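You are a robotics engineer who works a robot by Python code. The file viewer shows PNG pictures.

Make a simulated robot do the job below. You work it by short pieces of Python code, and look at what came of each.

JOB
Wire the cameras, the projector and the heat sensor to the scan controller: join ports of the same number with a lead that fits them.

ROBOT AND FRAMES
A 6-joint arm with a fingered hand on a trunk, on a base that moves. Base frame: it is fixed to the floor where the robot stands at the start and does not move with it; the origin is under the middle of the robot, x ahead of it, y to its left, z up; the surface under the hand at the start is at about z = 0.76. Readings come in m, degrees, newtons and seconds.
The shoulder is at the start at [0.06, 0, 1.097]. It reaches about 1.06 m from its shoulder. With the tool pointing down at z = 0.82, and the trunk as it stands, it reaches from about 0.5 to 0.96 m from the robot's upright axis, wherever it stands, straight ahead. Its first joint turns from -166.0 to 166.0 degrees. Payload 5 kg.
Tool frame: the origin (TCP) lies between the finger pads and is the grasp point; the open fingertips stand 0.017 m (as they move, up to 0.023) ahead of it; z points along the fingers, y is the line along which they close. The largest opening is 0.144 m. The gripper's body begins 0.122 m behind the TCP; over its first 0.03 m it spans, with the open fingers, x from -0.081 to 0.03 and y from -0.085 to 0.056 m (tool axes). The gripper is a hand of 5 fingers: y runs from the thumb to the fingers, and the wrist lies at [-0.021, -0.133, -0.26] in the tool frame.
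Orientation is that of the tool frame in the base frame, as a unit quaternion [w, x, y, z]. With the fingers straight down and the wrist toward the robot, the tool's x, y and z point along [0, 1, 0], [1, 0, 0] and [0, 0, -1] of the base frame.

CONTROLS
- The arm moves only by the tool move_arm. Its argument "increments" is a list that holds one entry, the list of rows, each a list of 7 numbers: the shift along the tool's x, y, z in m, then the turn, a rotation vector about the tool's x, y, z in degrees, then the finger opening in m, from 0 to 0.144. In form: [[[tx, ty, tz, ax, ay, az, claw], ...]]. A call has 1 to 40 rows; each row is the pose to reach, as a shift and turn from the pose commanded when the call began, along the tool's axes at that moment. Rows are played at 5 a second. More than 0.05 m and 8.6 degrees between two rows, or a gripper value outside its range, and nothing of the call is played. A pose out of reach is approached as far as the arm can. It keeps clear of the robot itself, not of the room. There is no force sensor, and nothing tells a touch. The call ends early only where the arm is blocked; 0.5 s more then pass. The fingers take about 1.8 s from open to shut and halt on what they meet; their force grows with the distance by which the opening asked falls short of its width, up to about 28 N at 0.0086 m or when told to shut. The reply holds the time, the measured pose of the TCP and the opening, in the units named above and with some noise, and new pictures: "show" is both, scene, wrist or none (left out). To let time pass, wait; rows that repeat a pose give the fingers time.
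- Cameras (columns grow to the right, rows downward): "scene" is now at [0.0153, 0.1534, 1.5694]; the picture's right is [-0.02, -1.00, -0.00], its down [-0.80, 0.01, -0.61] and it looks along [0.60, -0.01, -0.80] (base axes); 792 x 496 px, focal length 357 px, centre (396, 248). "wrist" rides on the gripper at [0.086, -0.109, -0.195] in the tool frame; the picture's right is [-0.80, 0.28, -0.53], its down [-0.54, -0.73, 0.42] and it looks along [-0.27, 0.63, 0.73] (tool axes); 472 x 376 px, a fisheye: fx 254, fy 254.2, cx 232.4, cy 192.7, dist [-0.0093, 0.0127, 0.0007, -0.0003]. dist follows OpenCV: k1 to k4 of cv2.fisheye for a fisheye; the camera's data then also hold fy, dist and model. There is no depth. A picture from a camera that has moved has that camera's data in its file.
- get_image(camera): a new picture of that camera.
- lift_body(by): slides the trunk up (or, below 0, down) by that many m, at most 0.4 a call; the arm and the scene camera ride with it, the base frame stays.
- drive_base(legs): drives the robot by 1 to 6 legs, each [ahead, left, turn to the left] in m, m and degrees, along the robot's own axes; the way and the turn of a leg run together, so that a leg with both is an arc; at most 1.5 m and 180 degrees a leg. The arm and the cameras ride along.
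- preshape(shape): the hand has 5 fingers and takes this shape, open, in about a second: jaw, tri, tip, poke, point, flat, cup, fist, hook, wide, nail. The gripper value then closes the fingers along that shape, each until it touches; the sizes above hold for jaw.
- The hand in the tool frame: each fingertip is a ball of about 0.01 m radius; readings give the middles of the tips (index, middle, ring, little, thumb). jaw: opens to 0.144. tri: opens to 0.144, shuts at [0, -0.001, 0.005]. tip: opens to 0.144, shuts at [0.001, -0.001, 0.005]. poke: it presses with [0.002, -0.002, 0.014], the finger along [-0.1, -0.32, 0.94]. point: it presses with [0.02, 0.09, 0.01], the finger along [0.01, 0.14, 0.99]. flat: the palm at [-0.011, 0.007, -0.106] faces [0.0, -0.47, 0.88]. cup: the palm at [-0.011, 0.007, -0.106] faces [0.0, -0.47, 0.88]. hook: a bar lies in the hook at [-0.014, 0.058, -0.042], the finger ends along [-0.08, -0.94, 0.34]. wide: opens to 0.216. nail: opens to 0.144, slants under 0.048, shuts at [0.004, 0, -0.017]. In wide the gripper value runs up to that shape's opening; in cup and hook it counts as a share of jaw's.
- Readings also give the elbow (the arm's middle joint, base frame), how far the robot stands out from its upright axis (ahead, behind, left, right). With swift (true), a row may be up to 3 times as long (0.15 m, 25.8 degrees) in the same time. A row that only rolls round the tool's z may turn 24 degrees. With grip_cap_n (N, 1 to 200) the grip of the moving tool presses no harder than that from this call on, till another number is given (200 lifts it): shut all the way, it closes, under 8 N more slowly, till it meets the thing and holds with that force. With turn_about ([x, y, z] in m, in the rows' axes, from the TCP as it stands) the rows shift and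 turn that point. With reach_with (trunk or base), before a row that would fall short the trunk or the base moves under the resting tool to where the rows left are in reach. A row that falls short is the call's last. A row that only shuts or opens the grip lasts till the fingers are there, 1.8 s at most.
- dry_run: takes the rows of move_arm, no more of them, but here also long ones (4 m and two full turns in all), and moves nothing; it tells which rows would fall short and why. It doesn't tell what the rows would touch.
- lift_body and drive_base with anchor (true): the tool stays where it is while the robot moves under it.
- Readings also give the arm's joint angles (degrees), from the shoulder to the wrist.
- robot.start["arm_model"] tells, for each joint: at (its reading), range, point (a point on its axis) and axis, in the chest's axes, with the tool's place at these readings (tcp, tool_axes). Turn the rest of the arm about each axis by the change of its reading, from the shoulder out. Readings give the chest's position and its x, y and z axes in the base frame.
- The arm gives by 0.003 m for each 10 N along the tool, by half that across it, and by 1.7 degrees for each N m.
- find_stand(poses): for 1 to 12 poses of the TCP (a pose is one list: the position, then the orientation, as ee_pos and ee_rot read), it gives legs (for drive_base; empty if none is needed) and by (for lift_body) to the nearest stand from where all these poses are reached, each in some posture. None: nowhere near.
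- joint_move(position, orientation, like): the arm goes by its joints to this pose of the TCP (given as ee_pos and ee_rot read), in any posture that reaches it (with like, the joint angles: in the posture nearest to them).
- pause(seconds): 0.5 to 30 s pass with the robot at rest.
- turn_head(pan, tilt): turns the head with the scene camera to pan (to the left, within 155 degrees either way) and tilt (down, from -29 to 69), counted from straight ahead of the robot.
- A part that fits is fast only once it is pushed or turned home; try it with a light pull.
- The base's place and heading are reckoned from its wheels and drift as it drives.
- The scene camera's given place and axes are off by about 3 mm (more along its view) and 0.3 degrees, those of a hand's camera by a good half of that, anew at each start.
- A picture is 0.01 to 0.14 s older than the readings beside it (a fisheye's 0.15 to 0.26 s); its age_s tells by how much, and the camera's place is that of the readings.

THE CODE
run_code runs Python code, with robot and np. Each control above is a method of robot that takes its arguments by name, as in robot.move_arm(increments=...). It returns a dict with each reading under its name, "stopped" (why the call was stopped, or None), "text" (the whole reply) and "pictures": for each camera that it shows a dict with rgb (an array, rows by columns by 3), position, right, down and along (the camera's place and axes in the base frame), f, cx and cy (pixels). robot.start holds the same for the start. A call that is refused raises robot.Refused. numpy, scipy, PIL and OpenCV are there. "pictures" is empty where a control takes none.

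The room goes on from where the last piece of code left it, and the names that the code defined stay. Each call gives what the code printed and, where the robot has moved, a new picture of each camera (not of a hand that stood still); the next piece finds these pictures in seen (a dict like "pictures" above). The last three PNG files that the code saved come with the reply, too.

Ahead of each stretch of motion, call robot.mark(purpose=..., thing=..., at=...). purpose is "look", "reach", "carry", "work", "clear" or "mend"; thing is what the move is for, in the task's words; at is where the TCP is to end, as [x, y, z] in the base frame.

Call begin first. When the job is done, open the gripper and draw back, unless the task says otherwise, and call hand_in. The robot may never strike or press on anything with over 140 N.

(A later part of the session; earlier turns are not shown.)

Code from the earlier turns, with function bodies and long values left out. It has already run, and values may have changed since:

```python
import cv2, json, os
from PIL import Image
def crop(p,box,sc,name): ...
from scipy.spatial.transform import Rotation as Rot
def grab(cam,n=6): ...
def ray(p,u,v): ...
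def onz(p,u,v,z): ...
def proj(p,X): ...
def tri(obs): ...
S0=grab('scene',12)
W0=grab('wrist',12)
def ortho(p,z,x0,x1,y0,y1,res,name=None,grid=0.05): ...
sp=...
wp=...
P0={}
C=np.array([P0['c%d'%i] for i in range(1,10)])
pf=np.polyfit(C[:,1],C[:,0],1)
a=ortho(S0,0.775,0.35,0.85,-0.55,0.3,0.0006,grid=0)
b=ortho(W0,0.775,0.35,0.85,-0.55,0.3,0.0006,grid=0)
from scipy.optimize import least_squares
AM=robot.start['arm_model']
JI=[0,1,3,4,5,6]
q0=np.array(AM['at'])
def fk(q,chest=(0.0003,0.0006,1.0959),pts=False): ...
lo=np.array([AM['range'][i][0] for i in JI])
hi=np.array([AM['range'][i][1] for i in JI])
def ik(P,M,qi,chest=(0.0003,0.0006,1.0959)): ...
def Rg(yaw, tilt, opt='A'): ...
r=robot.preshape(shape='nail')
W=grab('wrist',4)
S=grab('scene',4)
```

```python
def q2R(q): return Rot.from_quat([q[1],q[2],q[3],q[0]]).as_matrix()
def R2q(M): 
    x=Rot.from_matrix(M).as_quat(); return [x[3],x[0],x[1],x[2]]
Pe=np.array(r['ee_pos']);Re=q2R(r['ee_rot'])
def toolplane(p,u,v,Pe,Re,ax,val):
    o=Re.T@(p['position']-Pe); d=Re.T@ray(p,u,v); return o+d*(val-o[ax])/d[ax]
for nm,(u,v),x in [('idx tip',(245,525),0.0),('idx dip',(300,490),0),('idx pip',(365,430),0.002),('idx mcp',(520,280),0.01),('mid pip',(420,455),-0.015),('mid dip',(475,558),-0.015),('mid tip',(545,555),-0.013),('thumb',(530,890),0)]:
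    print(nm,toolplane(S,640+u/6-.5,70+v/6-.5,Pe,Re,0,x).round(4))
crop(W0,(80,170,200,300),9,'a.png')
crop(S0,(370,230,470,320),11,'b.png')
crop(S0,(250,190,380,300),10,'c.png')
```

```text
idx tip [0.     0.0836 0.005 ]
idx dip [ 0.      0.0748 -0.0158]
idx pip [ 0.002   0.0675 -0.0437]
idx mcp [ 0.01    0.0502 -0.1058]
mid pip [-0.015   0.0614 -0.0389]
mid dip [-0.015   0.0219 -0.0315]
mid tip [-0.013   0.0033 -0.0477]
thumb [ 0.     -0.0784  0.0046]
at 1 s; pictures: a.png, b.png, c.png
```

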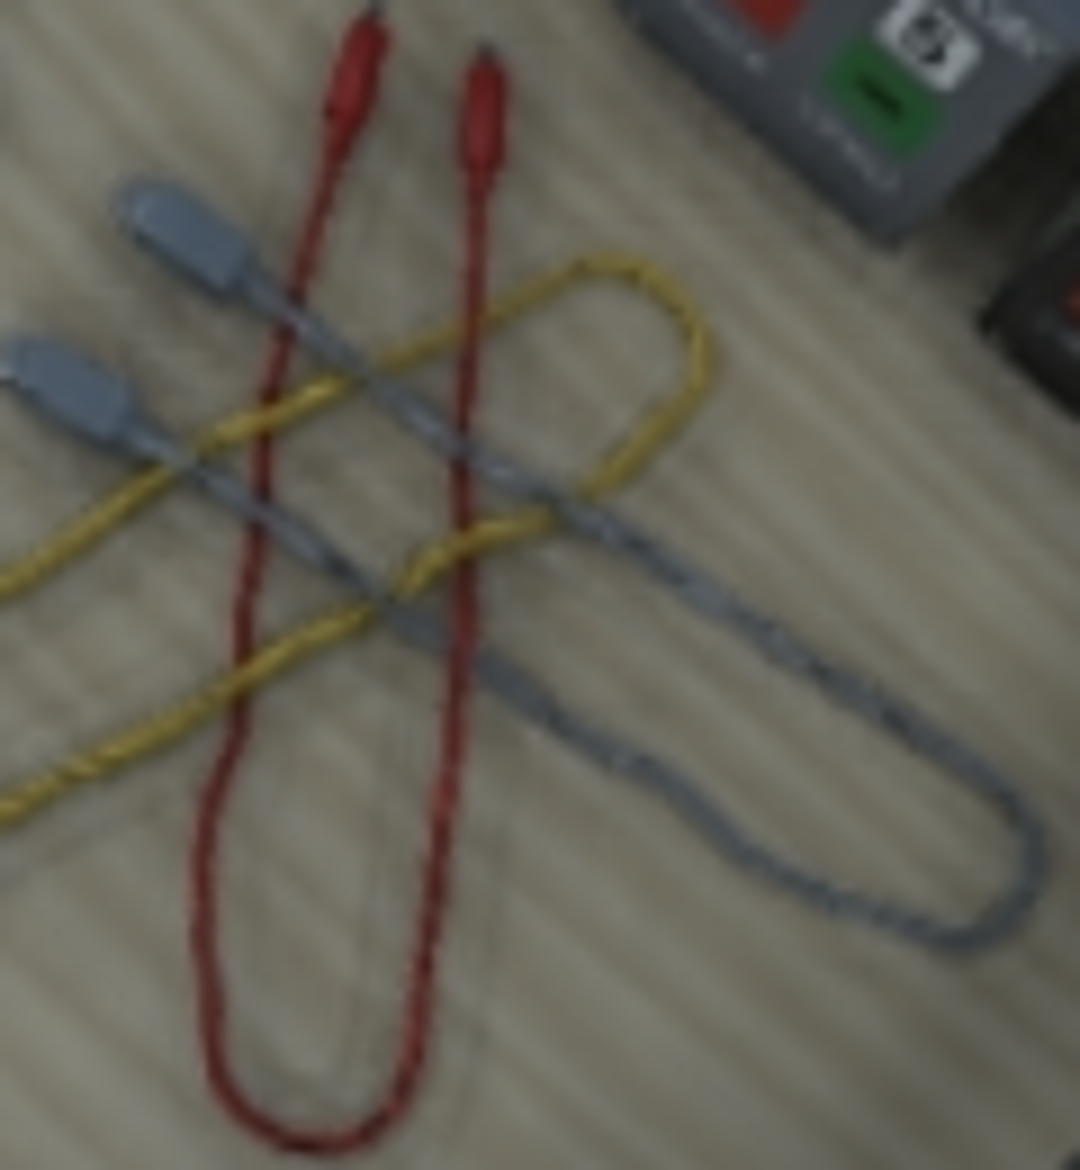

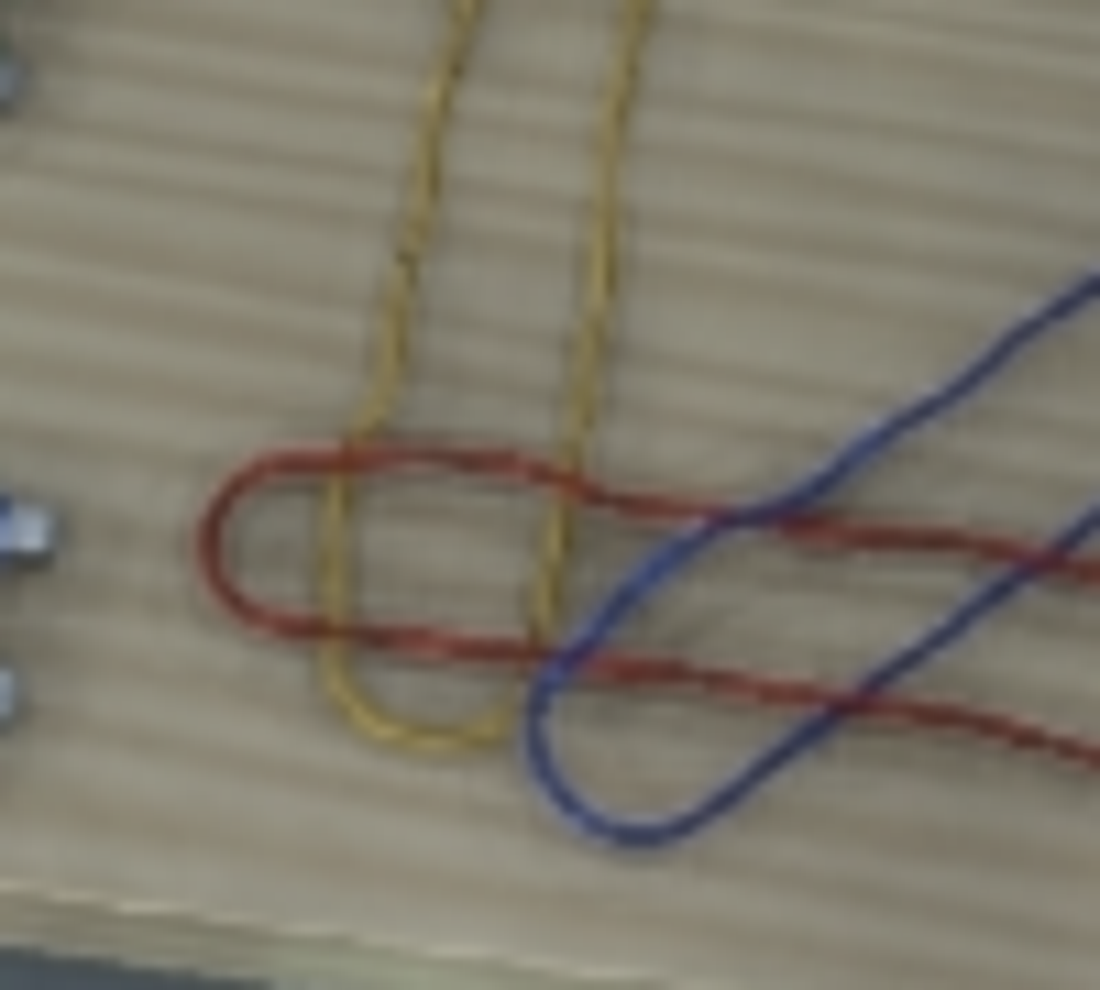

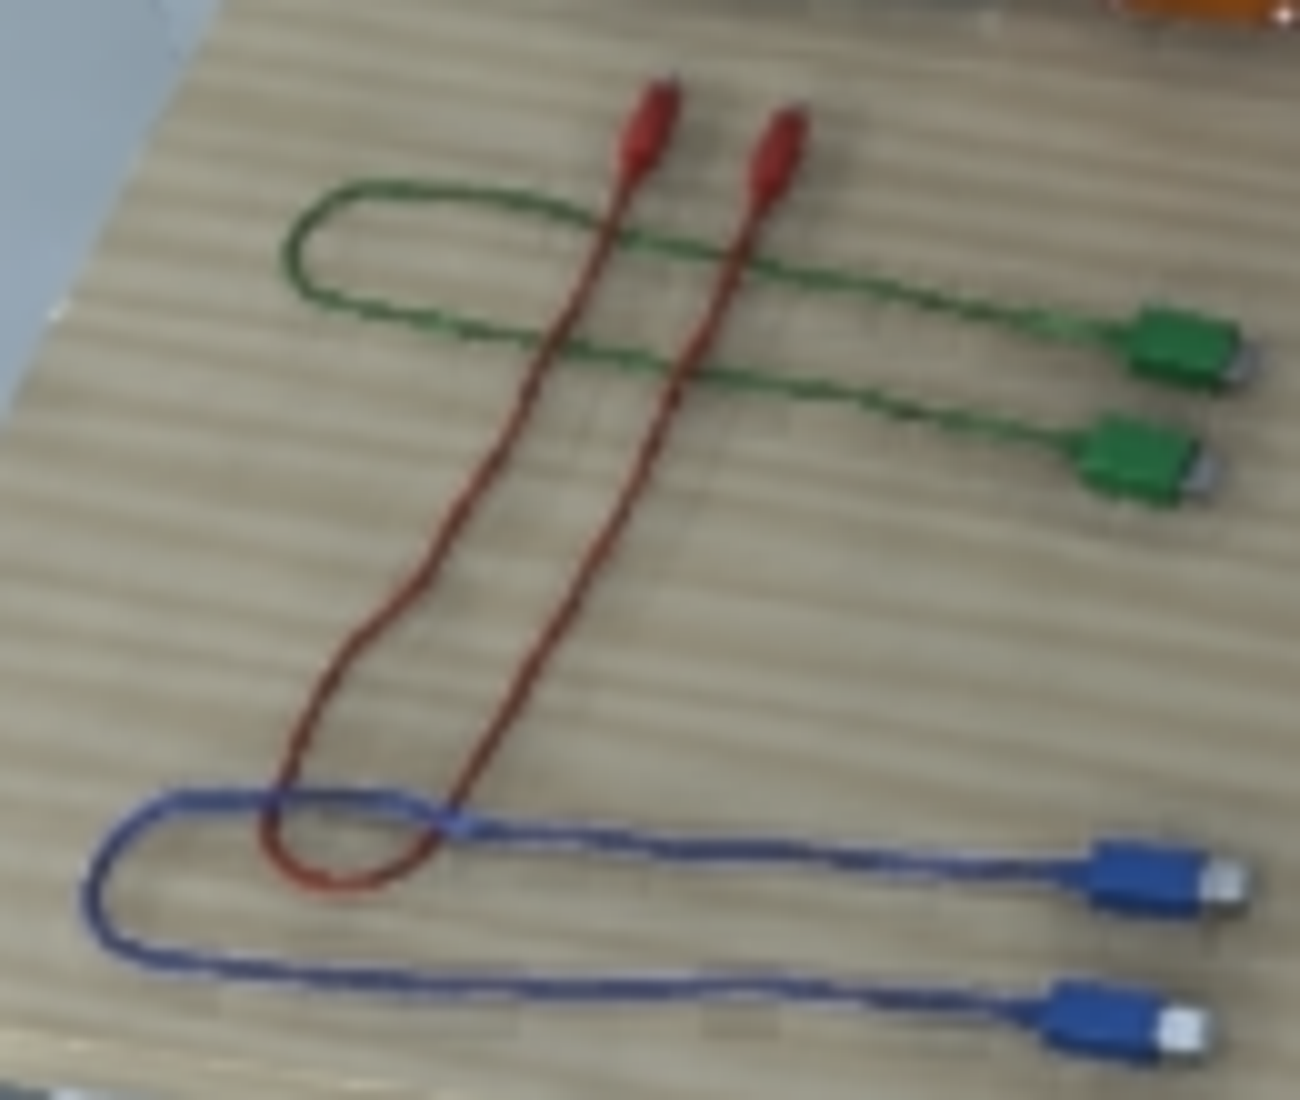

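```python
nrm=np.array([np.cos(np.radians(-10.5)),np.sin(np.radians(-10.5)),0]); lat=np.array([-nrm[1],nrm[0],0])
plugs0={'r3a':(0.70,-0.245,20),'r3b':(0.71,-0.283,30),'y2a':(0.455,-0.22,162),'y2b':(0.44,-0.255,152),'gya':(0.625,-0.24,90),'gyb':(0.572,-0.24,92),
'b2a':(0.64,-0.12,-52),'b2b':(0.605,-0.148,-52),'r2a':(0.49,-0.11,-105),'r2b':(0.44,-0.105,-105),'y1a':(0.745,0.085,-9),'y1b':(0.735,0.04,-9),
'b1a':(0.525,0.23,-93),'b1b':(0.48,0.235,-95),'gna':(0.71,0.225,-103),'gnb':(0.668,0.235,-103),'r1a':(0.805,0.395,-7),'r1b':(0.795,0.353,-7)}
rng=np.random.default_rng(0)
def allik(P,M,chest,n=14):
    sols=[]
    for i in range(n):
        qi=[-np.degrees(np.arctan2(P[1]-chest[1],P[0]-chest[0])),40,0,90,rng.uniform(-160,160),rng.choice([-60,60]),rng.uniform(-160,160)]
        q,e=ik(P,M,qi,chest)
        if e<1e-3 and not any(np.abs(q-s).max()<2 for s in sols): sols.append(q)
    return sorted(sols,key=lambda s:s[5])
ch=(0.0003,0.0006,1.0959)
for k,(x,y,yaw) in plugs0.items():
    print(k,[s[JI].round().astype(int).tolist() for s in allik(np.array([x,y,0.76]),Rg(yaw,30),ch)])
for k in ['d2','d3','c1','c5','c9','d7','d8']:
    print(k,[s[JI].round().astype(int).tolist() for s in allik(P0[k]-0.01*nrm,Rg(-10.5,30),ch)])
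g=robot.get_image(camera='wrist'); print(g.keys())
```

```text
r3a [[21, 43, 111, 38, -26, 32], [21, 43, 111, -155, 26, -161]]
r3b [[28, 46, 105, 1, -20, 52]]
y2a [[38, 59, 78, -123, -101, 99], [39, 59, 78, -6, 101, -144]]
y2b [[45, 59, 78, -122, -100, 101], [45, 59, 78, -3, 100, -141]]
gya [[42, 53, 91, -96, -57, 110], [42, 53, 91, 54, 57, -101]]
gyb [[46, 49, 98, -96, -59, 104], [46, 49, 98, 52, 59, -107]]
b2a [[-7, 55, 87, 160, -83, 31], [-7, 55, 87, -68, 83, 163]]
b2b [[-5, 50, 95, 156, -78, 31], [-5, 50, 95, -68, 78, 167]]
r2a [[0, 54, 87, -162, -101, 63]]
r2b []
y1a [[-23, 56, 84, 139, -67, 12], [-23, 56, 84, -77, 67, 155]]
y1b [[-19, 53, 90, 134, -63, 13], [-19, 53, 90, -80, 63, 159]]
b1a [[-31, 72, 52, -133, -128, 90]]
b1b [[-33, 65, 65, -137, -118, 87]]
gna []
gnb []
r1a []
r1b []
d2 []
d3 [[-30, 84, 20, -78, 103, 116]]
c1 [[-24, 63, 59, 153, -82, 2], [-24, 63, 59, -74, 82, 135]]
c5 [[-10, 49, 85, 135, -62, -1], [-9, 49, 85, -78, 62, 146]]
c9 [[8, 45, 93, 119, -47, -6], [8, 45, 93, -85, 47, 149]]
d7 [[16, 45, 93, 113, -41, -11], [16, 45, 93, -88, 41, 148]]
d8 [[37, 51, 80, 115, -26, -37], [37, 51, 80, -78, 26, 129]]
dict_keys(['stopped', 'text', 'taken', 'pictures'])
at 1 s; pictures: none, as the robot has not moved
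```

```python
from scipy.spatial.transform import Slerp
from scipy.interpolate import PchipInterpolator
def camR(p):
    M=np.stack([p['right'],p['down'],p['along']],1); U,_,Vt=np.linalg.svd(M); return U@Vt
HE=[]
def addHE(r,p):
    Pe=np.array(r['ee_pos']);Re=q2R(r['ee_rot']); HE.append((Re.T@(p['position']-Pe),Re.T@camR(p)))
addHE(robot.start,robot.start['pictures']['wrist']); addHE(r,W)
def he():
    return np.mean([h[0] for h in HE],0),Rot.from_matrix(np.array([h[1] for h in HE])).mean().as_matrix()
tTC,RTC=he(); print(tTC,RTC.T,[h[0].round(4) for h in HE])
def toolpose(p):
    Re=camR(p)@RTC.T; return p['position']-Re@tTC,Re
def predcam(P,M):
    p=dict(W0); Rc=M@RTC; p.update(position=P+M@tTC,right=Rc[:,0],down=Rc[:,1],along=Rc[:,2]); return p
LAST=r
Pv=np.array([0.615,-0.265,0.885]); Mv=Rg(15,30)
print(allik(Pv,Mv,ch))
pc=predcam(Pv,Mv); print(pc['position'])
for k in P0: print(k,proj(pc,P0[k]).round())
qs=np.array(r['joint angles']); qe=allik(Pv,Mv,ch)[0]
for s in np.linspace(0,1,11):
    P,M=fk(qs+(qe-qs)*s); print(P.round(3),(P+M@tTC).round(3))
```

```text
[ 0.08569597 -0.10907049 -0.1938424 ] [[-0.79677751  0.28218199 -0.5343397 ]
 [-0.54186064 -0.72503192  0.42510677]
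 [-0.26745586  0.62825317  0.73059244]] [array([ 0.0855, -0.1088, -0.1937]), array([ 0.0859, -0.1093, -0.194 ])]
[array([ 25.01787168,  19.31104882,   0.        , 126.58040688,
        52.42946536, -18.47176939,  13.35555913])]
[ 0.56483787 -0.16552282  1.09572043]
c1 [-60. 371.]
c2 [-44. 356.]
c3 [-27. 340.]
c4 [ -8. 323.]
c5 [ 14. 304.]
c6 [ 37. 285.]
c7 [ 63. 264.]
c8 [ 89. 243.]
c9 [117. 223.]
d2 [-125.  436.]
d1 [-118.  428.]
d4 [-110.  420.]
d3 [-89. 398.]
d7 [166. 187.]
d5 [191. 169.]
d6 [233. 142.]
d9 [250. 131.]
d8 [265. 121.]
screw [ 41. 323.]
[ 0.492 -0.413  1.123] [ 0.383 -0.327  1.316]
[ 0.521 -0.399  1.093] [ 0.419 -0.31   1.29 ]
[ 0.547 -0.383  1.065] [ 0.453 -0.292  1.265]
[ 0.57  -0.366  1.038] [ 0.484 -0.274  1.24 ]
[ 0.589 -0.349  1.011] [ 0.511 -0.257  1.216]
[ 0.605 -0.332  0.986] [ 0.534 -0.24   1.194]
[ 0.617 -0.316  0.961] [ 0.551 -0.224  1.171]
[ 0.623 -0.301  0.939] [ 0.563 -0.208  1.15 ]
[ 0.625 -0.287  0.918] [ 0.57  -0.194  1.13 ]
[ 0.622 -0.275  0.9  ] [ 0.57  -0.179  1.112]
[ 0.615 -0.265  0.885] [ 0.565 -0.166  1.096]
at 1 s; pictures: none, as the robot has not moved
```

```python
robot.mark(purpose='reach',thing='red lead plug for controller port 7',at=Pv.round(3).tolist())
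r=robot.joint_move(position=Pv.tolist(),orientation=R2q(Mv),like=qe.tolist()); print(r['text']); LAST=r
WS=[]  # wrist pictures log
def look(n=6,tag=''):
    p=grab('wrist',n); p['tag']=tag; p['base']=LAST['robot x, y, heading']; p['tips']=np.array(LAST['fingertips']); WS.append(p); return p
W0['tag']='start';W0['base']=robot.start['robot x, y, heading'];WS.append(W0)
W=look(8,'v1'); addHE(r,W); print(toolpose(W),HE[-1][0])
crop(W,(0,100,300,376),4,'a.png')
```

```text
t: 4.7
ee_pos: [0.6149, -0.2651, 0.8842]
ee_rot: [-0.035, 0.957, 0.126, 0.258]
opening: 0.1401
shape: nail
fingertips: [[0.0006, 0.0764, 0.0062], [-0.0131, -0.0041, -0.0673], [-0.0348, -0.01, -0.0794], [-0.0506, -0.0127, -0.0883], [-0.0003, -0.083, 0.0031]]
joint angles: [25.1, 19.1, 0.0, 126.8, 51.4, -18.3, 14.3]
elbow: [0.199, -0.064, 1.4178]
trunk travel left (down, up): [-0.506, 0.084]
robot x, y, heading: [0.0014, -0.0037, -0.1]
stands out: [0.652, 0.319, 0.319, 0.351]
chest position: [0.0003, 0.0, 1.096]
chest axes: [[1.0, 0.0, -0.0008], [0.0, 1.0, 0.0002], [0.0008, -0.0002, 1.0]]
head pan, tilt: [-0.9, 52.7]
(array([ 0.61565659, -0.26532638,  0.88533562]), array([[ 0.83515464,  0.26383673,  0.4826043 ],
       [ 0.22614174, -0.96455721,  0.13597536],
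       [ 0.50137475, -0.00442347, -0.86521893]])) [ 0.08688349 -0.10803336 -0.19482131]
at 5 s; pictures: scene, wrist, a.png
```

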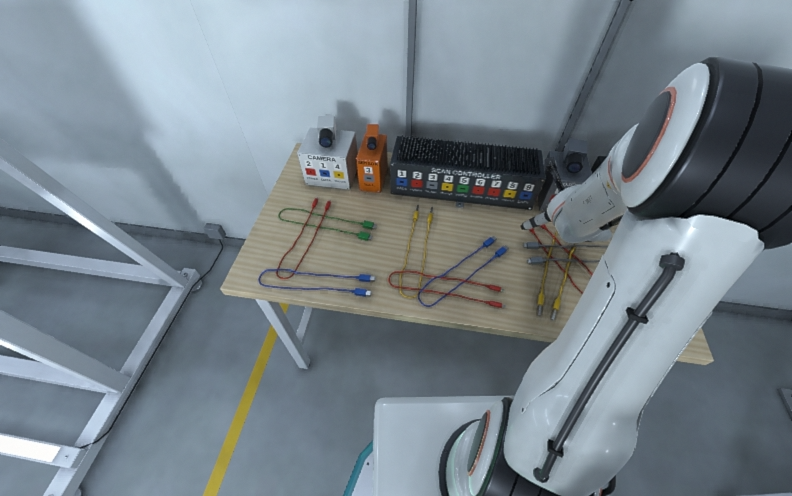

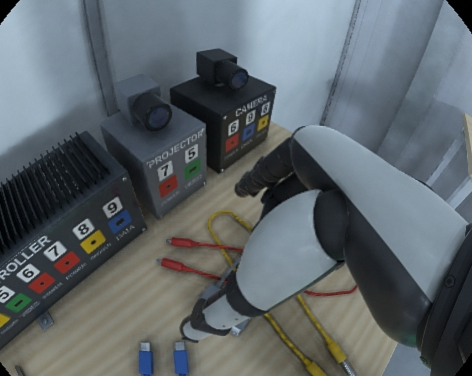

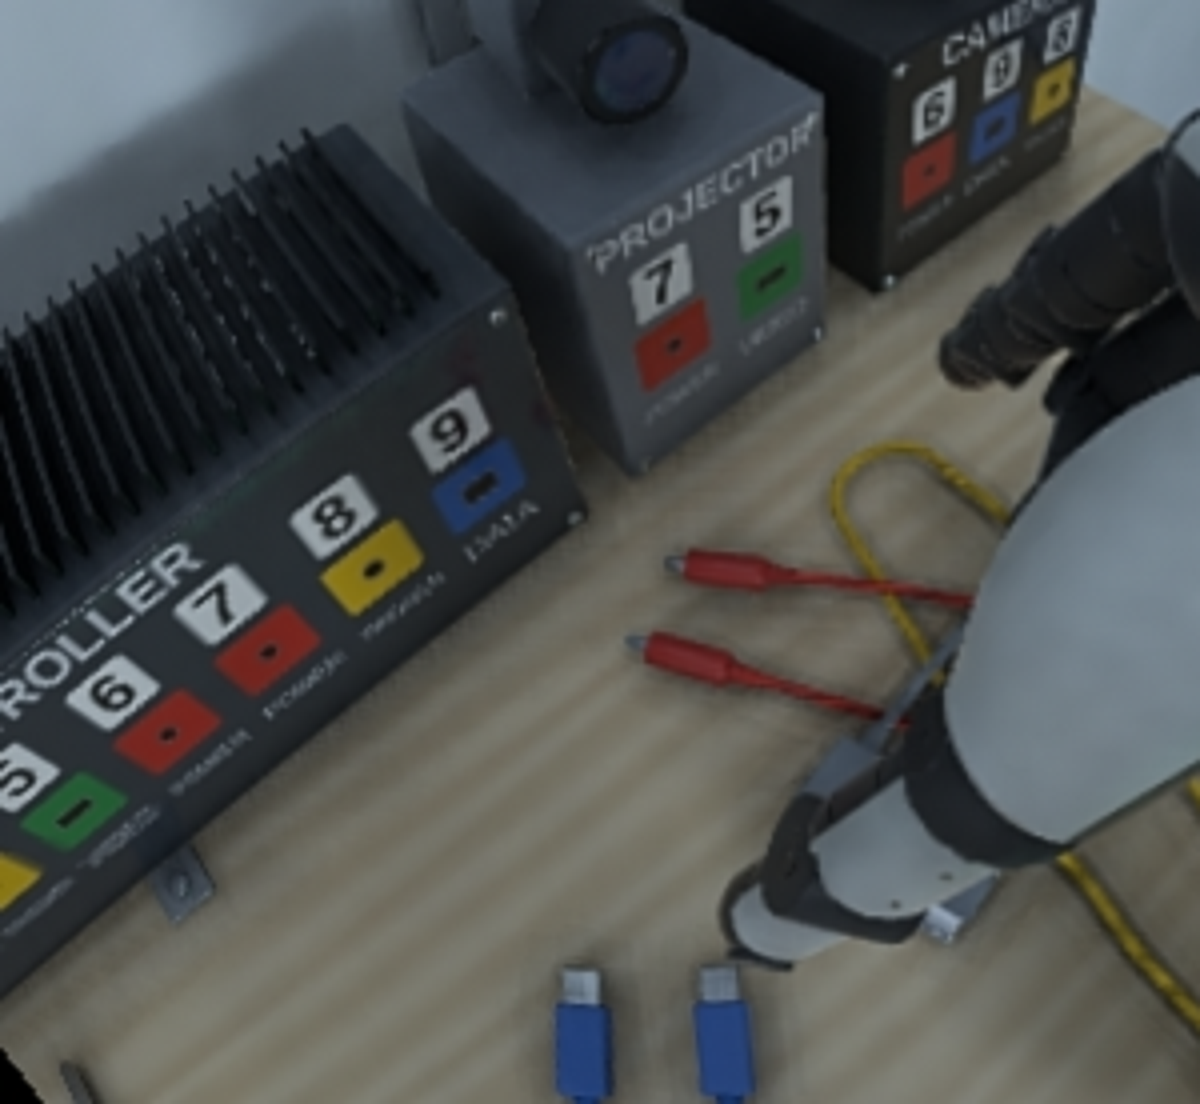

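```python
UP=np.array([0,0,1.])
def rect(p,C,e1,e2,w,h,res,img=None):
    a=np.arange(-w,w+1e-9,res); b=np.arange(-h,h+1e-9,res)
    A,B=np.meshgrid(a,b)
    uv=proj(p,C+A[...,None]*e1+B[...,None]*e2).astype(np.float32)
    src=p['rgb'].astype(np.float32) if img is None else img
    return cv2.remap(src,uv[...,0],uv[...,1],cv2.INTER_CUBIC,borderValue=0),A,B
def sv(im,name,gain=1.0): Image.fromarray(np.clip(im*gain,0,255).astype(np.uint8)).save(name)
W1=WS[-1]
ims=[rect(p,(P0['c7']+P0['d5'])/2+[0,0,0.0],-lat,-UP,0.21,0.06,0.0003)[0] for p in (W1,W0,S0)]
sv(np.vstack(ims),'a.png',1.4)
crop(W1,(145,225,225,285),14,'b.png')
print(open('pics/'+sorted(f for f in os.listdir('pics') if f.endswith('wrist.json'))[-1]).read())
```

```text
{"position": [0.5649, -0.1671, 1.0965], "right": [-0.8489, -0.525, 0.0616], "down": [-0.4387, 0.6346, -0.6363], "along": [0.295, -0.5671, -0.769], "f": 254.0, "cx": 232.4, "cy": 192.7, "fy": 254.2, "dist": [-0.0093, 0.0127, 0.0007, -0.0003], "model": "fisheye", "age_s": 0.179}
at 5 s; pictures: a.png, b.png
```

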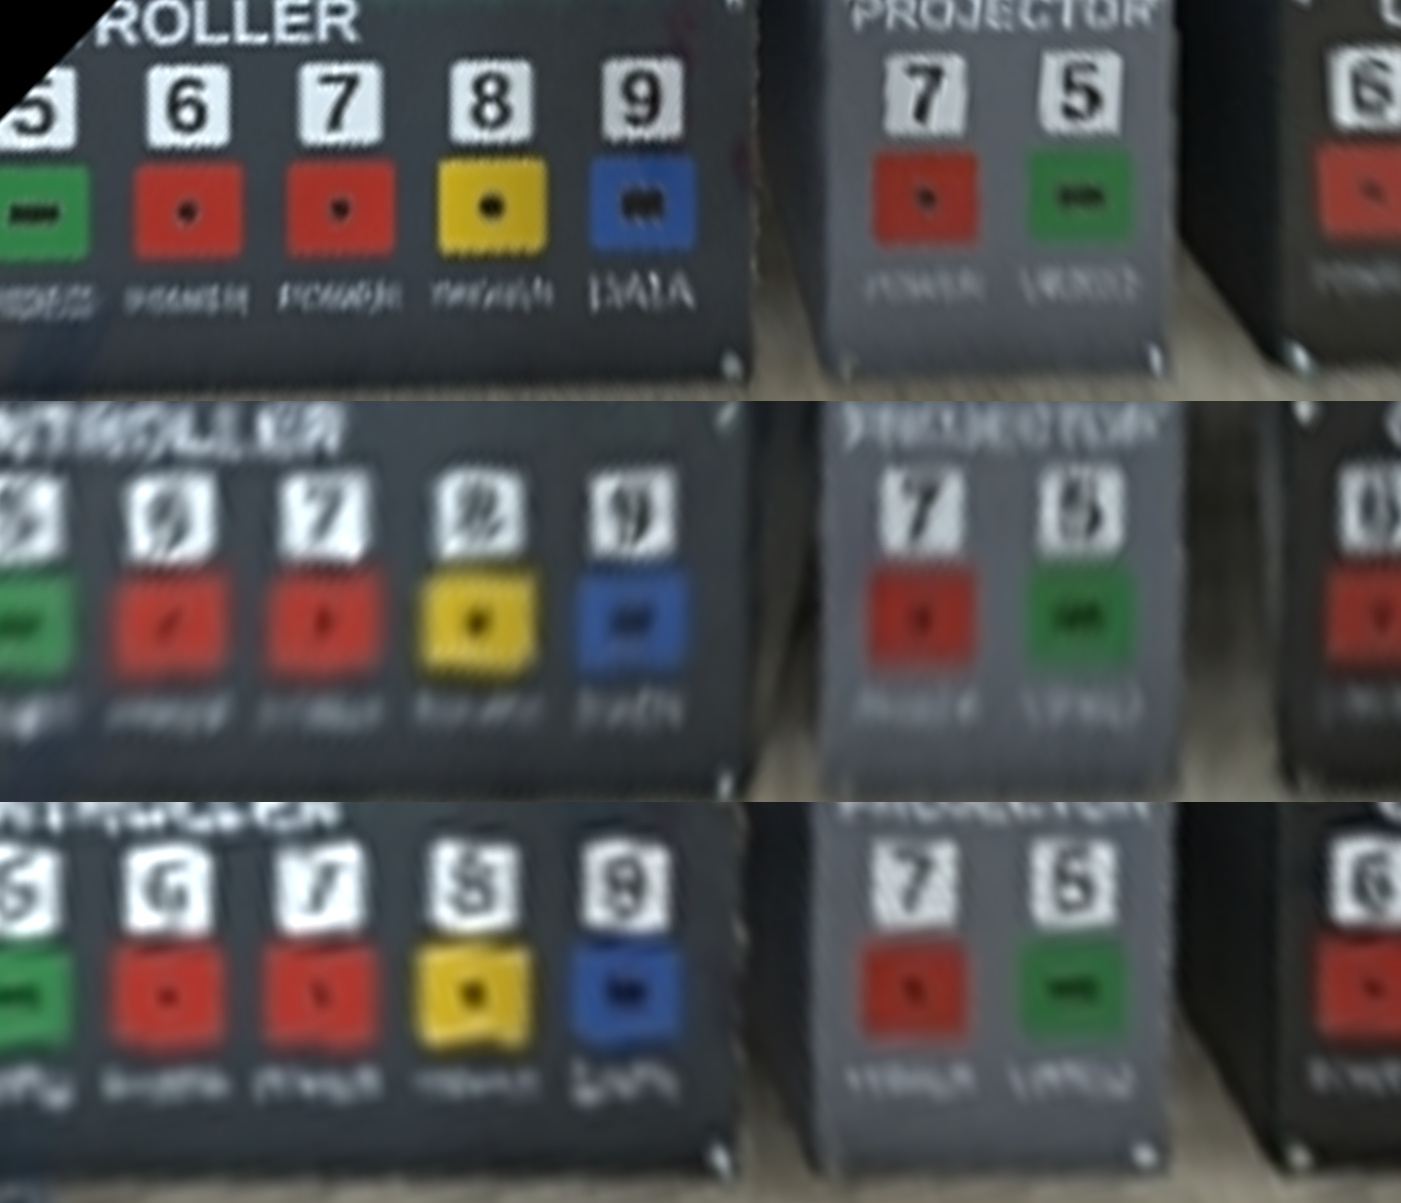

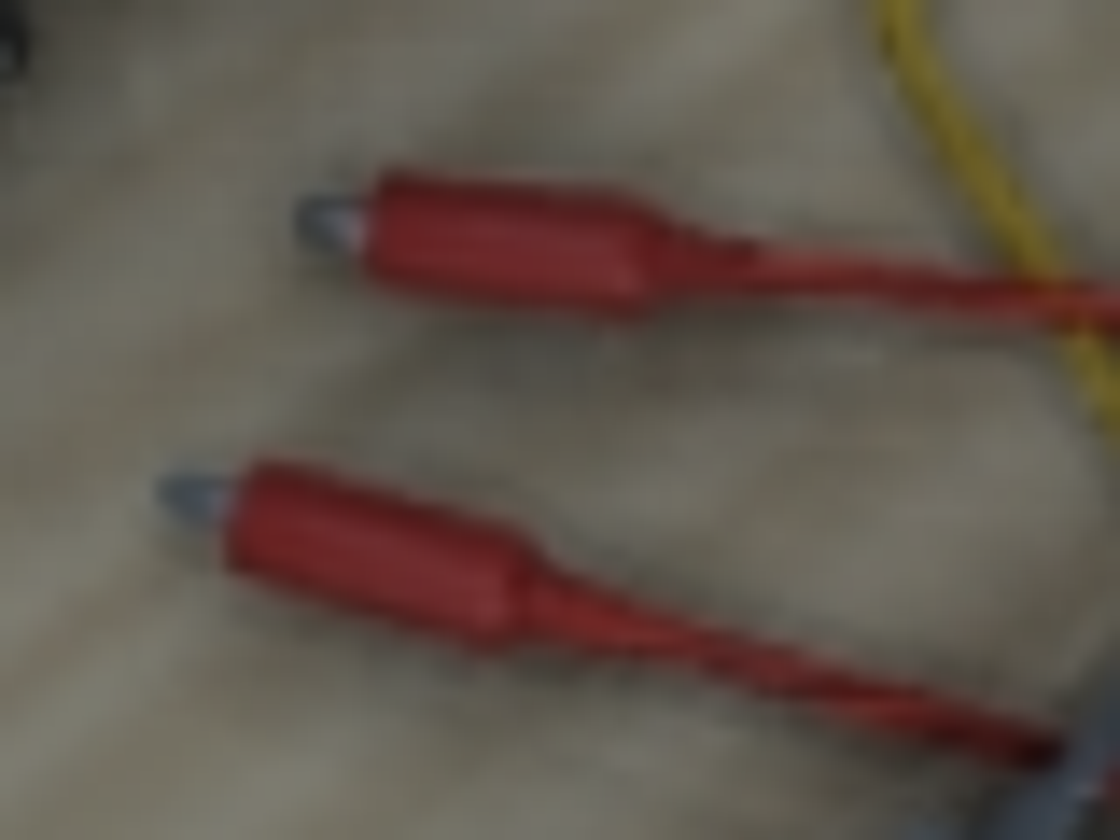

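```python
from scipy.special import erf
from scipy.ndimage import gaussian_filter
def rays(p,U,V):
    if p.get('model')=='fisheye':
        x=(U-p['cx'])/p['f']; y=(V-p['cy'])/p['fy']; td=np.hypot(x,y); t=td.copy(); k=p['dist']
        for i in range(6): t=td/(1+k[0]*t**2+k[1]*t**4+k[2]*t**6+k[3]*t**8)
        s=np.sin(t)/np.maximum(td,1e-9); d=np.stack([x*s,y*s,np.cos(t)],-1)
    else:
        d=np.stack([(U-p['cx'])/p['f'],(V-p['cy'])/p['f'],np.ones_like(U)],-1)
    return d@camR(p).T
KIND={1:'blue',2:'red',3:'grey',4:'yellow',5:'green',6:'red',7:'red',8:'yellow',9:'blue'}
HOLE={'red':(0.003,),'yellow':(0.0036,),'blue':(0.0065,0.0042),'green':(0.0075,0.0026),'grey':(0.0065,0.0026)}
PW,PH=0.016,0.015
def fitport(p,C,n,kind,free=False,ss=4,occ=None):
    l=np.array([-n[1],n[0],0])
    cor=proj(p,np.array([C+a*l+b*UP for a in(-.022,.022) for b in(-.022,.026)]))
    H,Wd=p['rgb'].shape[:2]
    u0,v0=np.floor(cor.min(0)).astype(int)-3;u1,v1=np.ceil(cor.max(0)).astype(int)+4
    if u0<0 or v0<0 or u1>Wd or v1>H: return None
    U,V=np.meshgrid(u0-.5+(np.arange((u1-u0)*ss)+.5)/ss,v0-.5+(np.arange((v1-v0)*ss)+.5)/ss)
    D=rays(p,U,V); X=p['position']+D*(((C-p['position'])@n)/(D@n))[...,None]-C
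    A=X@l;B=X[...,2]
    ga=np.hypot(*np.gradient(A));gb=np.hypot(*np.gradient(B))
    dn=lambda M:M.reshape(v1-v0,ss,u1-u0,ss).mean((1,3))
    img=p['rgb'][v0:v1,u0:u1].astype(float)
    st=lambda d,g:np.clip(.5+d/g/1.5,0,1)
    def masks(x):
        a=A-x[0]*1e-3;b=B-x[1]*1e-3
        pw,ph=(PW+x[3]*1e-3,PH+x[4]*1e-3) if free else (PW,PH)
        pl=st(pw-abs(a),ga)*st(ph-abs(b),gb)
        h=HOLE[kind]
        if len(h)==1:
            rr=np.hypot(a,b); ho=st(h[0]-rr,np.hypot(*np.gradient(rr))+1e-6)
        else: ho=st(h[0]-abs(a),ga)*st(h[1]-abs(b),gb)
        lab=st(0.0125-abs(a),ga)*st(b-0.0195,gb)
        return [dn(gaussian_filter(m,abs(x[2])*ss)) for m in(pl,ho,lab)]
    Ad,Bd=dn(A),dn(B)
    x=np.array([0,0,.6]+([0,0] if free else []),float)
    for it in range(2):
        w=(abs(Ad-x[0]*1e-3)<.0225)&(Bd-x[1]*1e-3>-.021)&(Bd-x[1]*1e-3<.0205)
        if occ is not None: w&=~occ[v0:v1,u0:u1]
        if w.sum()<20: return None
        def f(x):
            M=np.stack([np.ones(w.sum())]+[m[w] for m in masks(x)],1)
            c=np.linalg.lstsq(M,img[w],rcond=None)[0]; f.c=c
            return (M@c-img[w]).ravel()
        r=least_squares(f,x,diff_step=None,x_scale=1,method='lm',max_nfev=80); x=r.x
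    Cn=C+x[0]*1e-3*l+x[1]*1e-3*UP
    return dict(uv=proj(p,Cn),x=x,rms=np.sqrt(np.mean(r.fun**2)),col=f.c[0]+f.c[1])
for k in ['c6','c7','c8','c9','d7','d5','d6','d9','d8']:
    o=fitport(W1,P0[k],nrm,KIND[int(k[1])],free=True); print(k,o['x'].round(2),o['rms'].round(1),o['col'].round())
```

```text
c6 [-5.1  -0.98  0.61  0.01 -1.13] 4.8 [115.  40.  35.]
c7 [-4.99 -0.99  0.65 -0.02 -1.15] 5.0 [114.  39.  34.]
c8 [-4.17 -0.56  0.53 -0.13 -1.17] 7.1 [128. 112.  29.]
c9 [-2.78 -0.12  0.48 -0.25 -1.31] 4.6 [33. 53. 90.]
d7 [-1.49  0.89  0.79 -0.54 -1.38] 3.0 [90. 34. 28.]
d5 [-0.95  0.3   0.64 -0.45 -1.17] 2.8 [37. 74. 46.]
d6 [ 5.62  2.72  0.79 -0.77 -1.96] 4.0 [100.  45.  39.]
d9 [ 7.15  2.17  0.73 -0.94 -1.9 ] 3.4 [47. 63. 97.]
d8 [ 9.9000e+00 -3.9800e+00  1.3000e-01  5.2500e+00  3.9664e+02] 20.7 [76. 71. 43.]
at 5 s; pictures: none, as the robot has not moved
```

```python
PW,PH=0.016,0.014
DEV={'ctl':['c%d'%i for i in range(1,10)],'camL':['d2','d1','d4'],'sen':['d3'],'prj':['d7','d5'],'camR':['d6','d9','d8']}
DN=list(DEV); PD={k:d for d in DEV for k in DEV[d]}
ST=dict(w=np.zeros(6),s=np.zeros(6),z=0.823,dev={d:np.r_[np.mean([P0[k][:2] for k in DEV[d]],0),np.radians(-10.5),0] for d in DEV},ep={0:np.zeros(3)})
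EPOCH=0
def port(k,st=None):
    st=st or ST; d=PD[k]; x,y,a,dz=st['dev'][d]; n=np.array([np.cos(a),np.sin(a),0]); l=np.array([-n[1],n[0],0])
    i=DEV[d].index(k); return np.array([x,y,st['z']+dz])+l*0.046*((len(DEV[d])-1)/2-i),n
def epT(e,st=None):
    st=st or ST; v=st['ep'][e]; return Rot.from_rotvec([0,0,v[2]]).as_matrix(),np.array([v[0],v[1],0])
def cal(p,st=None,dp=None):
    st=st or ST; e=st['w'] if p.get('model')=='fisheye' else st['s']
    if dp is not None: e=e+dp
    Rc=camR(p); q=dict(p); pos=p['position']+Rc@e[:3]; Rc=Rc@Rot.from_rotvec(e[3:]).as_matrix()
    Re,te=epT(p.get('ep',0),st); pos=Re@pos+te; Rc=Re@Rc
    q.update(position=pos,right=Rc[:,0],down=Rc[:,1],along=Rc[:,2]); return q
PICS=[]
def addpic(p,keys,guess=None,show=True):
    p.setdefault('ep',EPOCH); pc=cal(p); obs={}
    for k in keys:
        C,n=port(k)
        if guess and k in guess:
            d=ray(pc,*guess[k]); C=pc['position']+d*((C-pc['position'])@n)/(d@n)
        o=fitport(pc,C,n,KIND[int(k[1])])
        if o is None: continue
        obs[k]=o['uv']
        if show: print(k,o['x'].round(2),'rms',o['rms'].round(1),end=' | ')
    p['obs']=obs
    if not any(p is q for q in PICS): PICS.append(p)
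    if show: print()
SIGP=np.array([.0002]*3+[np.radians(.04)]*3)
def ba(verbose=True):
    eps=[e for e in ST['ep'] if e!=0]
    def unpack(x):
        st=dict(w=x[:6],s=x[6:12],z=x[12],dev={d:x[13+4*i:17+4*i] for i,d in enumerate(DN)},ep={0:np.zeros(3)})
        o=33
        for e in eps: st['ep'][e]=x[o:o+3];o+=3
        return st,x[o:].reshape(-1,6)
    x0=np.concatenate([ST['w'],ST['s'],[ST['z']]]+[ST['dev'][d] for d in DN]+[ST['ep'][e] for e in eps]+[p.get('dp',np.zeros(6)) for p in PICS])
    def f(x,det=False):
        st,dps=unpack(x); out=[st['w'][:3]/.0015,st['w'][3:]/np.radians(.2),st['s'][:3]/.003,st['s'][3:]/np.radians(.35)]
        out.append([st['dev'][d][3]/.0001 for d in DN]); out.append([(st['dev'][d][2]-st['dev']['ctl'][2])/np.radians(1.) for d in DN])
        for e in eps: out.append(st['ep'][e]/[.05,.05,.05])
        PP={k:port(k,st)[0] for k in PD}; dd=[]
        for p,dp in zip(PICS,dps):
            out.append(dp/SIGP)
            if not p['obs']: dd.append(np.zeros((0,2))); continue
            e=proj(cal(p,st,dp),np.array([PP[k] for k in p['obs']]))-np.array(list(p['obs'].values()))
            out.append(e.ravel()/.12); dd.append(e)
        return dd if det else np.concatenate(out)
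    r=least_squares(f,x0,x_scale=1e-3,loss='soft_l1',f_scale=2.5,max_nfev=40)
    st,dps=unpack(r.x); ST.update(st)
    for p,dp in zip(PICS,dps): p['dp']=dp
    cov=np.linalg.inv(r.jac.T@r.jac); sd=np.sqrt(np.diag(cov))
    if verbose:
        print('w',(st['w'][:3]*1e3).round(2),np.degrees(st['w'][3:]).round(2),'sd',(sd[:3]*1e3).round(2),np.degrees(sd[3:6]).round(2))
        print('s',(st['s'][:3]*1e3).round(2),np.degrees(st['s'][3:]).round(2),'z %.4f +- %.4f'%(st['z'],sd[12]))
        for d in DN: print(d,st['dev'][d][:2].round(4),np.degrees(st['dev'][d][2]).round(2))
        for p,e in list(zip(PICS,f(r.x,True)))[-6:]: print(p.get('tag'),len(e),'rms px %.2f max %.2f'%(np.sqrt((e**2).mean()),abs(e).max()) if len(e) else '',(p['dp'][:3]*1e3).round(2),np.degrees(p['dp'][3:]).round(3))
S0['tag']='s0'
addpic(S0,list(PD),{k:(sp[k][0]-.5,sp[k][1]-.5) for k in PD})
addpic(W0,[k for k in PD if k not in('d2','d1','d4')],{k:(wp[k][0]/4-.5,wp[k][1]/4-.5) for k in PD})
g1={'c6':(168,733),'c7':(268,651),'c8':(373,568),'c9':(480,489),'d7':(673,344),'d5':(771,277),'d6':(928,170),'d9':(995,129),'d8':(1052,92)}
addpic(W1,list(g1),{k:(u/4-.5,100+v/4-.5) for k,(u,v) in g1.items()})
ba()
```

```text
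c1 [ 0.26 -0.04  0.61] rms 5.2 | c2 [0.52 0.04 0.8 ] rms 5.2 | c3 [-0.1  -0.49  0.38] rms 4.7 | c4 [-0.25  0.2   0.45] rms 8.4 | c5 [ 0.12 -0.13  0.56] rms 5.1 | c6 [-0.4   0.74  0.61] rms 4.6 | c7 [-0.24 -0.37  0.71] rms 4.3 | c8 [-0.03  0.11  0.51] rms 9.0 | c9 [ 0.36 -0.32  0.6 ] rms 3.9 | d2 [-0.77  0.08  0.45] rms 8.4 | d1 [-0.09 -0.74  0.3 ] rms 7.1 | d4 [-0.34 -0.12  0.65] rms 5.4 | d3 [ 0.08 -0.02  0.78] rms 5.1 | d7 [-0.04  0.15  0.61] rms 3.1 | d5 [-0.72  0.03  0.42] rms 2.2 | d6 [ 0.02 -0.09  0.54] rms 3.4 | d9 [-0.99 -0.51  0.51] rms 3.5 | d8 [-0.33 -0.42  0.47] rms 5.6 | 
c1 [-0.4   0.6   0.44] rms 3.7 | c2 [ 0.78 -0.63  0.53] rms 4.0 | c3 [ 0.44 -1.22  0.45] rms 3.9 | c4 [ 0.07 -1.12  0.37] rms 6.6 | c5 [ 0.31 -0.76  0.46] rms 3.7 | c6 [-0.2  -0.52  0.5 ] rms 4.4 | c7 [-0.3  -0.17  0.39] rms 4.9 | c8 [-0.16 -0.61  0.57] rms 6.2 | c9 [ 0.41 -0.16  0.58] rms 3.1 | d3 [ 2.43 -1.95  0.64] rms 4.0 | d7 [-0.69 -0.6   0.77] rms 3.0 | d5 [-0.09 -1.53  0.64] rms 2.3 | d6 [-0.28  0.09  0.64] rms 2.8 | d9 [-1.31 -1.45  0.6 ] rms 3.3 | d8 [-1.09 -1.05  0.54] rms 4.3 | 
c6 [ 0.17 -0.15  0.61] rms 4.8 | c7 [-0.07 -0.41  0.65] rms 5.0 | c8 [ 0.13 -0.63  0.53] rms 7.1 | c9 [-0.19  0.6   0.48] rms 4.7 | d7 [-0.27 -0.66  0.83] rms 3.2 | d5 [ 0.01 -0.22  0.67] rms 2.9 | d6 [-0.69 -0.98  0.81] rms 4.7 | d9 [0.18 0.49 0.71] rms 4.4 | d8 [-0.52  0.23  0.64] rms 8.1 | 
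w [ 0.44  1.7  -1.57] [-0.13  0.28  0.03] sd [1.01 0.84 1.48] [0.09 0.1  0.12]
s [2.07 0.61 4.15] [-0.28  0.1   0.08] z 0.8202 +- 0.0015
ctl [ 0.7982 -0.0599] -10.13
camL [0.873 0.359] -10.3
sen [0.8485 0.221 ] -10.13
prj [ 0.7466 -0.3505] -10.8
camR [ 0.7184 -0.5082] -9.6
s0 18 rms px 0.13 max 0.41 [0.01 0.   0.02] [-0.003  0.001  0.001]
start 15 rms px 0.16 max 0.46 [ 0.04 -0.02 -0.1 ] [ 0.032 -0.003 -0.051]
v1 9 rms px 0.23 max 0.49 [-0.03  0.05  0.08] [-0.038  0.013  0.052]
at 5 s; pictures: none, as the robot has not moved
```

```python
def ba(verbose=True,npr=5):
    eps=[e for e in ST['ep'] if e!=0]
    def unpack(x):
        st=dict(w=x[:6],s=x[6:12],z=x[12],dev={d:x[13+4*i:17+4*i] for i,d in enumerate(DN)},ep={0:np.zeros(3)})
        o=33
        for e in eps: st['ep'][e]=x[o:o+3];o+=3
        return st,x[o:].reshape(-1,6)
    x0=np.concatenate([ST['w'],ST['s'],[ST['z']]]+[ST['dev'][d] for d in DN]+[ST['ep'][e] for e in eps]+[p.get('dp',np.zeros(6)) for p in PICS])
    def f(x,det=False):
        st,dps=unpack(x); out=[st['w'][:3]/.0015,st['w'][3:]/np.radians(.2),st['s'][:3]/.003,st['s'][3:]/np.radians(.35)]
        a=st['dev']['ctl'][2]; n=np.array([np.cos(a),np.sin(a)])
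        out.append([st['dev'][d][3]/.00005 for d in DN]); out.append([(st['dev'][d][2]-a)/np.radians(.03) for d in DN])
        out.append([(st['dev'][d][:2]-st['dev']['ctl'][:2])@n/.0001 for d in DN])
        for e in eps: out.append(st['ep'][e]/[.05,.05,.05])
        PP={k:port(k,st)[0] for k in PD}; dd=[]
        for p,dp in zip(PICS,dps):
            out.append(dp/SIGP)
            if not p['obs']: dd.append(np.zeros((0,2))); continue
            e=proj(cal(p,st,dp),np.array([PP[k] for k in p['obs']]))-np.array(list(p['obs'].values()))
            out.append(e.ravel()/.12); dd.append(e)
        return dd if det else np.concatenate(out)
    r=least_squares(f,x0,x_scale=1e-3,loss='soft_l1',f_scale=2.5,max_nfev=30)
    st,dps=unpack(r.x); ST.update(st)
    for p,dp in zip(PICS,dps): p['dp']=dp
    cov=np.linalg.inv(r.jac.T@r.jac); sd=np.sqrt(np.diag(cov))
    if verbose:
        print('w',(st['w'][:3]*1e3).round(2),np.degrees(st['w'][3:]).round(2),'sd',(sd[:3]*1e3).round(2),np.degrees(sd[3:6]).round(2))
        print('s',(st['s'][:3]*1e3).round(2),np.degrees(st['s'][3:]).round(2),'z %.4f +- %.4f'%(st['z'],sd[12]),'ctl',st['dev']['ctl'][:2].round(4),np.degrees(st['dev']['ctl'][2]).round(2),'ep',{e:(v*[1e3,1e3,57.3]).round(2).tolist() for e,v in st['ep'].items() if e==EPOCH})
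        for p,e in list(zip(PICS,f(r.x,True)))[-npr:]: print(' ',p.get('tag'),len(e),'rms px %.2f max %.2f'%(np.sqrt((e**2).mean()),abs(e).max()) if len(e) else '',(p['dp'][:3]*1e3).round(2),np.degrees(p['dp'][3:]).round(3))
ba()
# plug models: frame origin = centre of the body's front face, +x toward the pin tip
def cyl(x0,x1,r0,r1=None,n=28):
    r1=r0 if r1 is None else r1; t=np.linspace(0,2*np.pi,n,endpoint=False)
    return np.vstack([np.c_[np.full(n,x0),r0*np.cos(t),r0*np.sin(t)],np.c_[np.full(n,x1),r1*np.cos(t),r1*np.sin(t)]])*1e-3
def box(x0,x1,w,h): return np.array([[x,y,z] for x in(x0,x1) for y in(-w/2,w/2) for z in(-h/2,h/2)])*1e-3
DIM={'red':dict(L=28.,D=11.5,pl=8.,pd=5.5)}
def parts(kind,d=None):
    d=d or DIM[kind]
    if 'D' in d: return [cyl(-d['L'],0,d['D']/2),cyl(-1,d['pl'],d['pd']/2),cyl(-d['L']-10,-d['L']+1,2.6,3.4)]
    return [box(-d['L'],0,d['W'],d['H']),box(-1,d['pl'],d['pw'],d['ph']),cyl(-d['L']-10,-d['L']+1,2.6,3.4)]
def Rypr(y,p=0,r=0): return Rot.from_euler('ZYX',[y,-p,r],degrees=True).as_matrix()
from scipy.spatial import ConvexHull
def hull(p,V):
    uv=proj(p,V); h=ConvexHull(uv); return uv[h.vertices],h.equations
def sdist(eq,U,V): return np.max(eq[:,0,None,None]*U+eq[:,1,None,None]*V+eq[:,2,None,None],0)
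def overlay(p,objs,name=None,sc=12,pad=14,gain=1.4,pts=(),ctr=None,half=None):
    hs=[hull(p,O+v@M.T)[0] for kind,O,M in objs for v in parts(kind)[:2]]
    al=np.vstack(hs+[proj(p,x)[None] for x in pts]) if ctr is None else np.array([ctr-np.array(half),ctr+np.array(half)])
    u0,v0=(al.min(0)-pad).astype(int);u1,v1=(al.max(0)+pad).astype(int)
    im=np.array(Image.fromarray(p['rgb']).crop((u0,v0,u1,v1)).resize(((u1-u0)*sc,(v1-v0)*sc),Image.BICUBIC)).astype(float)
    im=np.clip(255*(im/255*gain)**.85,0,255).astype(np.uint8)
    for h in hs: cv2.polylines(im,[(((h-[u0,v0]+.5)*sc-.5)*16).astype(np.int32)],True,(0,255,255),1,cv2.LINE_AA,4)
    for x in pts: cv2.drawMarker(im,tuple(((proj(p,x)-[u0,v0]+.5)*sc).astype(int).tolist()),(0,255,0),0,10)
    if name: Image.fromarray(im).save(name)
    overlay.o=(u0,v0,sc)
    return im
def hcat(ims,name=None):
    H=max(i.shape[0] for i in ims); im=np.hstack([np.pad(i,((0,H-i.shape[0]),(0,6),(0,0))) for i in ims])
    if name: Image.fromarray(im).save(name)
    return im
def cp(u,v,box,sc): return box[0]+u/sc-.5,box[1]+v/sc-.5
w1,w0,s0=cal(W1),cal(W0),cal(S0)
for nm,a,b in [('a front',(235,515),(375,22)),('b front',(370,230),(484,62)),('a back',(530,590),(343,140)),('b back',(655,258),(483,172))]:
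    print(nm,tri([(w1,*cp(*a,(145,225),14)),(w0,*cp(*b,(80,170),9))]))
```

```text
w [ 0.34  1.93 -1.63] [-0.11  0.29  0.01] sd [1.01 0.85 1.49] [0.09 0.1  0.12]
s [1.7  0.58 4.15] [-0.3   0.11  0.05] z 0.8201 +- 0.0015 ctl [ 0.7981 -0.0597] -10.07 ep {0: [0.0, 0.0, 0.0]}
  s0 18 rms px 0.14 max 0.41 [0.01 0.   0.02] [-0.004  0.001  0.001]
  start 15 rms px 0.15 max 0.38 [ 0.05 -0.02 -0.13] [ 0.038 -0.005 -0.06 ]
  v1 9 rms px 0.25 max 0.59 [-0.04  0.05  0.1 ] [-0.044  0.015  0.06 ]
a front (array([ 0.70580838, -0.24495229,  0.76623246]), [array([-0.27, -0.48]), array([-0.25,  0.19])])
b front (array([ 0.71237933, -0.27716979,  0.77111491]), [array([-0.09, -0.14]), array([-0.07,  0.06])])
a back (array([ 0.67642236, -0.25705115,  0.75882798]), [array([0.54, 0.98]), array([ 0.53, -0.37])])
b back (array([ 0.68774498, -0.29400426,  0.76475168]), [array([0.13, 0.21]), array([ 0.11, -0.09])])
at 5 s; pictures: none, as the robot has not moved
```

```python
CW=np.array([[.577,.577,.577],[.707,-.707,0],[.408,.408,-.816]])*np.array([.45,1,1])[:,None]
def nconv(img,m,s):
    den=gaussian_filter(m.astype(float),s); num=gaussian_filter(img*m[...,None],(s,s,0))
    return num/np.maximum(den,1e-9)[...,None],den
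def fitplug(pics,kind,x0,posef,prior=None,iters=5,occ=None,usepin=0.7,sig=0.65,dimf=None,ret=False,relief=True):
    # pics: calibrated pictures; posef(x,i)->(O,M); occ: list of bool masks (True = hidden)
    x=np.array(x0,float)
    for it in range(iters):
        pre=[]
        for i,p in enumerate(pics):
            O,M=posef(x,i); ps=parts(kind,dimf(x) if dimf else None); hs=[hull(p,O+v@M.T) for v in ps]
            al=np.vstack([h[0] for h in hs[:2]]); H,Wd=p['rgb'].shape[:2]
            u0,v0=np.maximum(al.min(0)-7,0).astype(int);u1,v1=np.minimum(al.max(0)+8,[Wd,H]).astype(int)
            U,V=np.meshgrid(np.arange(u0,u1),np.arange(v0,v1)); img=p['rgb'][v0:v1,u0:u1].astype(float)@CW.T
            db,dp_,dr=[sdist(h[1],U,V) for h in hs]
            ok=np.ones(U.shape,bool) if occ is None or occ[i] is None else ~occ[i][v0:v1,u0:u1]
            if relief: ok&=~((dr<2.0)&(db>-1.5))
            small=p.get('model')!='fisheye'
            pinfront=((p['position']-O)@M[:,0])>0
            mb=(db<-1.0)&ok&((dp_>1.) if pinfront else True)
            Fb,nb=nconv(img,mb,1.6)
            mp=(dp_<-.7)&((db>1.) if not pinfront else True)&ok
            Fp,npn=nconv(img,mp,1.2) if mp.sum() else (img*0+img[dp_<dp_.min()+.5].mean(0),np.ones(U.shape))
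            B,nB=nconv(img,(db>1.4)&(dp_>1.4)&ok,1.4)
            band=ok&(np.minimum(abs(db),abs(dp_))<2.0)&(nB>2e-3)|ok&(abs(db)<2)&(dp_<0)
            band&=(nb>1e-3)|(db>2)
            w=np.where((dp_<2)&(db>1.5),usepin,1.0)[band]*p.get('wt',1.0)
            pre.append((U[band][None].astype(float),V[band][None].astype(float),img[band],Fb[band],Fp[band],B[band],w,pinfront))
        def f(x):
            out=[]
            for i,(p,(U,V,I,Fb,Fp,B,w,pf)) in enumerate(zip(pics,pre)):
                O,M=posef(x,i); ps=parts(kind,dimf(x) if dimf else None)
                if pf: ps[1]=ps[1].copy(); ps[1][:,0]=np.maximum(ps[1][:,0],0)
                ab,ap=[(.5-.5*erf(sdist(hull(p,O+v@M.T)[1],U,V)[0]/sig/1.414))[:,None] for v in ps[:2]]
                m=ap*Fp+(1-ap)*(ab*Fb+(1-ab)*B) if pf else ab*Fb+(1-ab)*(ap*Fp+(1-ap)*B)
                out.append(((m-I)*w[:,None]).ravel()/6.)
            if prior: out.append(np.asarray(prior(x),float))
            return np.concatenate(out)
        r=least_squares(f,x,loss='soft_l1',f_scale=1.5,max_nfev=12,diff_step=None); x=r.x
    sd=np.sqrt(np.diag(np.linalg.pinv(r.jac.T@r.jac)))
    return x,sd,np.sqrt(np.mean(r.fun**2))
def tabpose(x,i=0): return np.array(x[:3])*1e-3,Rypr(x[3],x[4] if len(x)>4 else 0)
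s0['wt']=.5; w0['wt']=.7
res={}
for nm,x0 in [('a',[706,-245.5,767,20,0]),('b',[713.5,-277.5,767,31,0])]:
    x,sd,rms=fitplug([w1,w0,s0],'red',x0+[28,11.5,8],tabpose,prior=lambda x:[x[4]/1.5,(x[7]-8)/1],dimf=lambda x:dict(L=x[5],D=x[6],pl=x[7],pd=5.5),iters=8)
    print(nm,x.round(2),sd.round(2),rms); res[nm]=x
DIM['red'].update(L=np.mean([res[k][5] for k in res]),D=np.mean([res[k][6] for k in res]))
ob=[('red',*tabpose(res[k])) for k in res]
hcat([overlay(w1,ob,sc=12,pad=5),overlay(w0,ob,sc=14,pad=5),overlay(s0,ob,sc=14,pad=5)],'a.png');
```

```text
a [ 7.0368e+02 -2.4516e+02  7.6691e+02  1.7210e+01  7.6000e-01  1.7888e+02
  1.0710e+01  8.2100e+00] [0.17 0.1  0.37 0.12 0.32 4.47 0.07 0.34] 0.6220135681525716
b [ 713.37 -279.34  766.74   26.41   -0.77   37.4    12.5     8.56] [0.2  0.2  0.46 0.65 1.19 0.83 0.1  0.45] 0.5227383554349929
at 5 s; pictures: none, as the robot has not moved
```

```python
np.set_printoptions(suppress=True,linewidth=160)
def axview(p,O,M,x0=-.05,x1=.02,h=.014,res=.00006,gain=1.5):
    a=M[:,0]; d=O-p['position']; e2=np.cross(d,a); e2/=np.linalg.norm(e2)
    im,A,B=rect(p,O+a*(x0+x1)/2,a,e2,(x1-x0)/2,h,res); im=np.clip(im*gain,0,255).astype(np.uint8).copy()
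    for x in np.arange(np.ceil(x0*200)/200,x1,.005):
        c=int(round((x-x0)/res)); cv2.line(im,(c,0),(c,14),(255,255,255),1); cv2.putText(im,'%d'%round(x*1e3),(c-8,28),0,.45,(255,255,255),1)
        for y in np.arange(-.01,.0101,.005): cv2.drawMarker(im,(c,int(round((y+h)/res))),(0,255,255),0,5)
    return im
Image.fromarray(np.vstack([axview(w1,*tabpose([704,-245.2,767,20,0])),axview(w1,*tabpose([713.4,-279.3,767,30,0]))])).save('a.png')
DIM['red'].update(L=28,D=11.5)
```

```text
at 5 s; pictures: a.png
```

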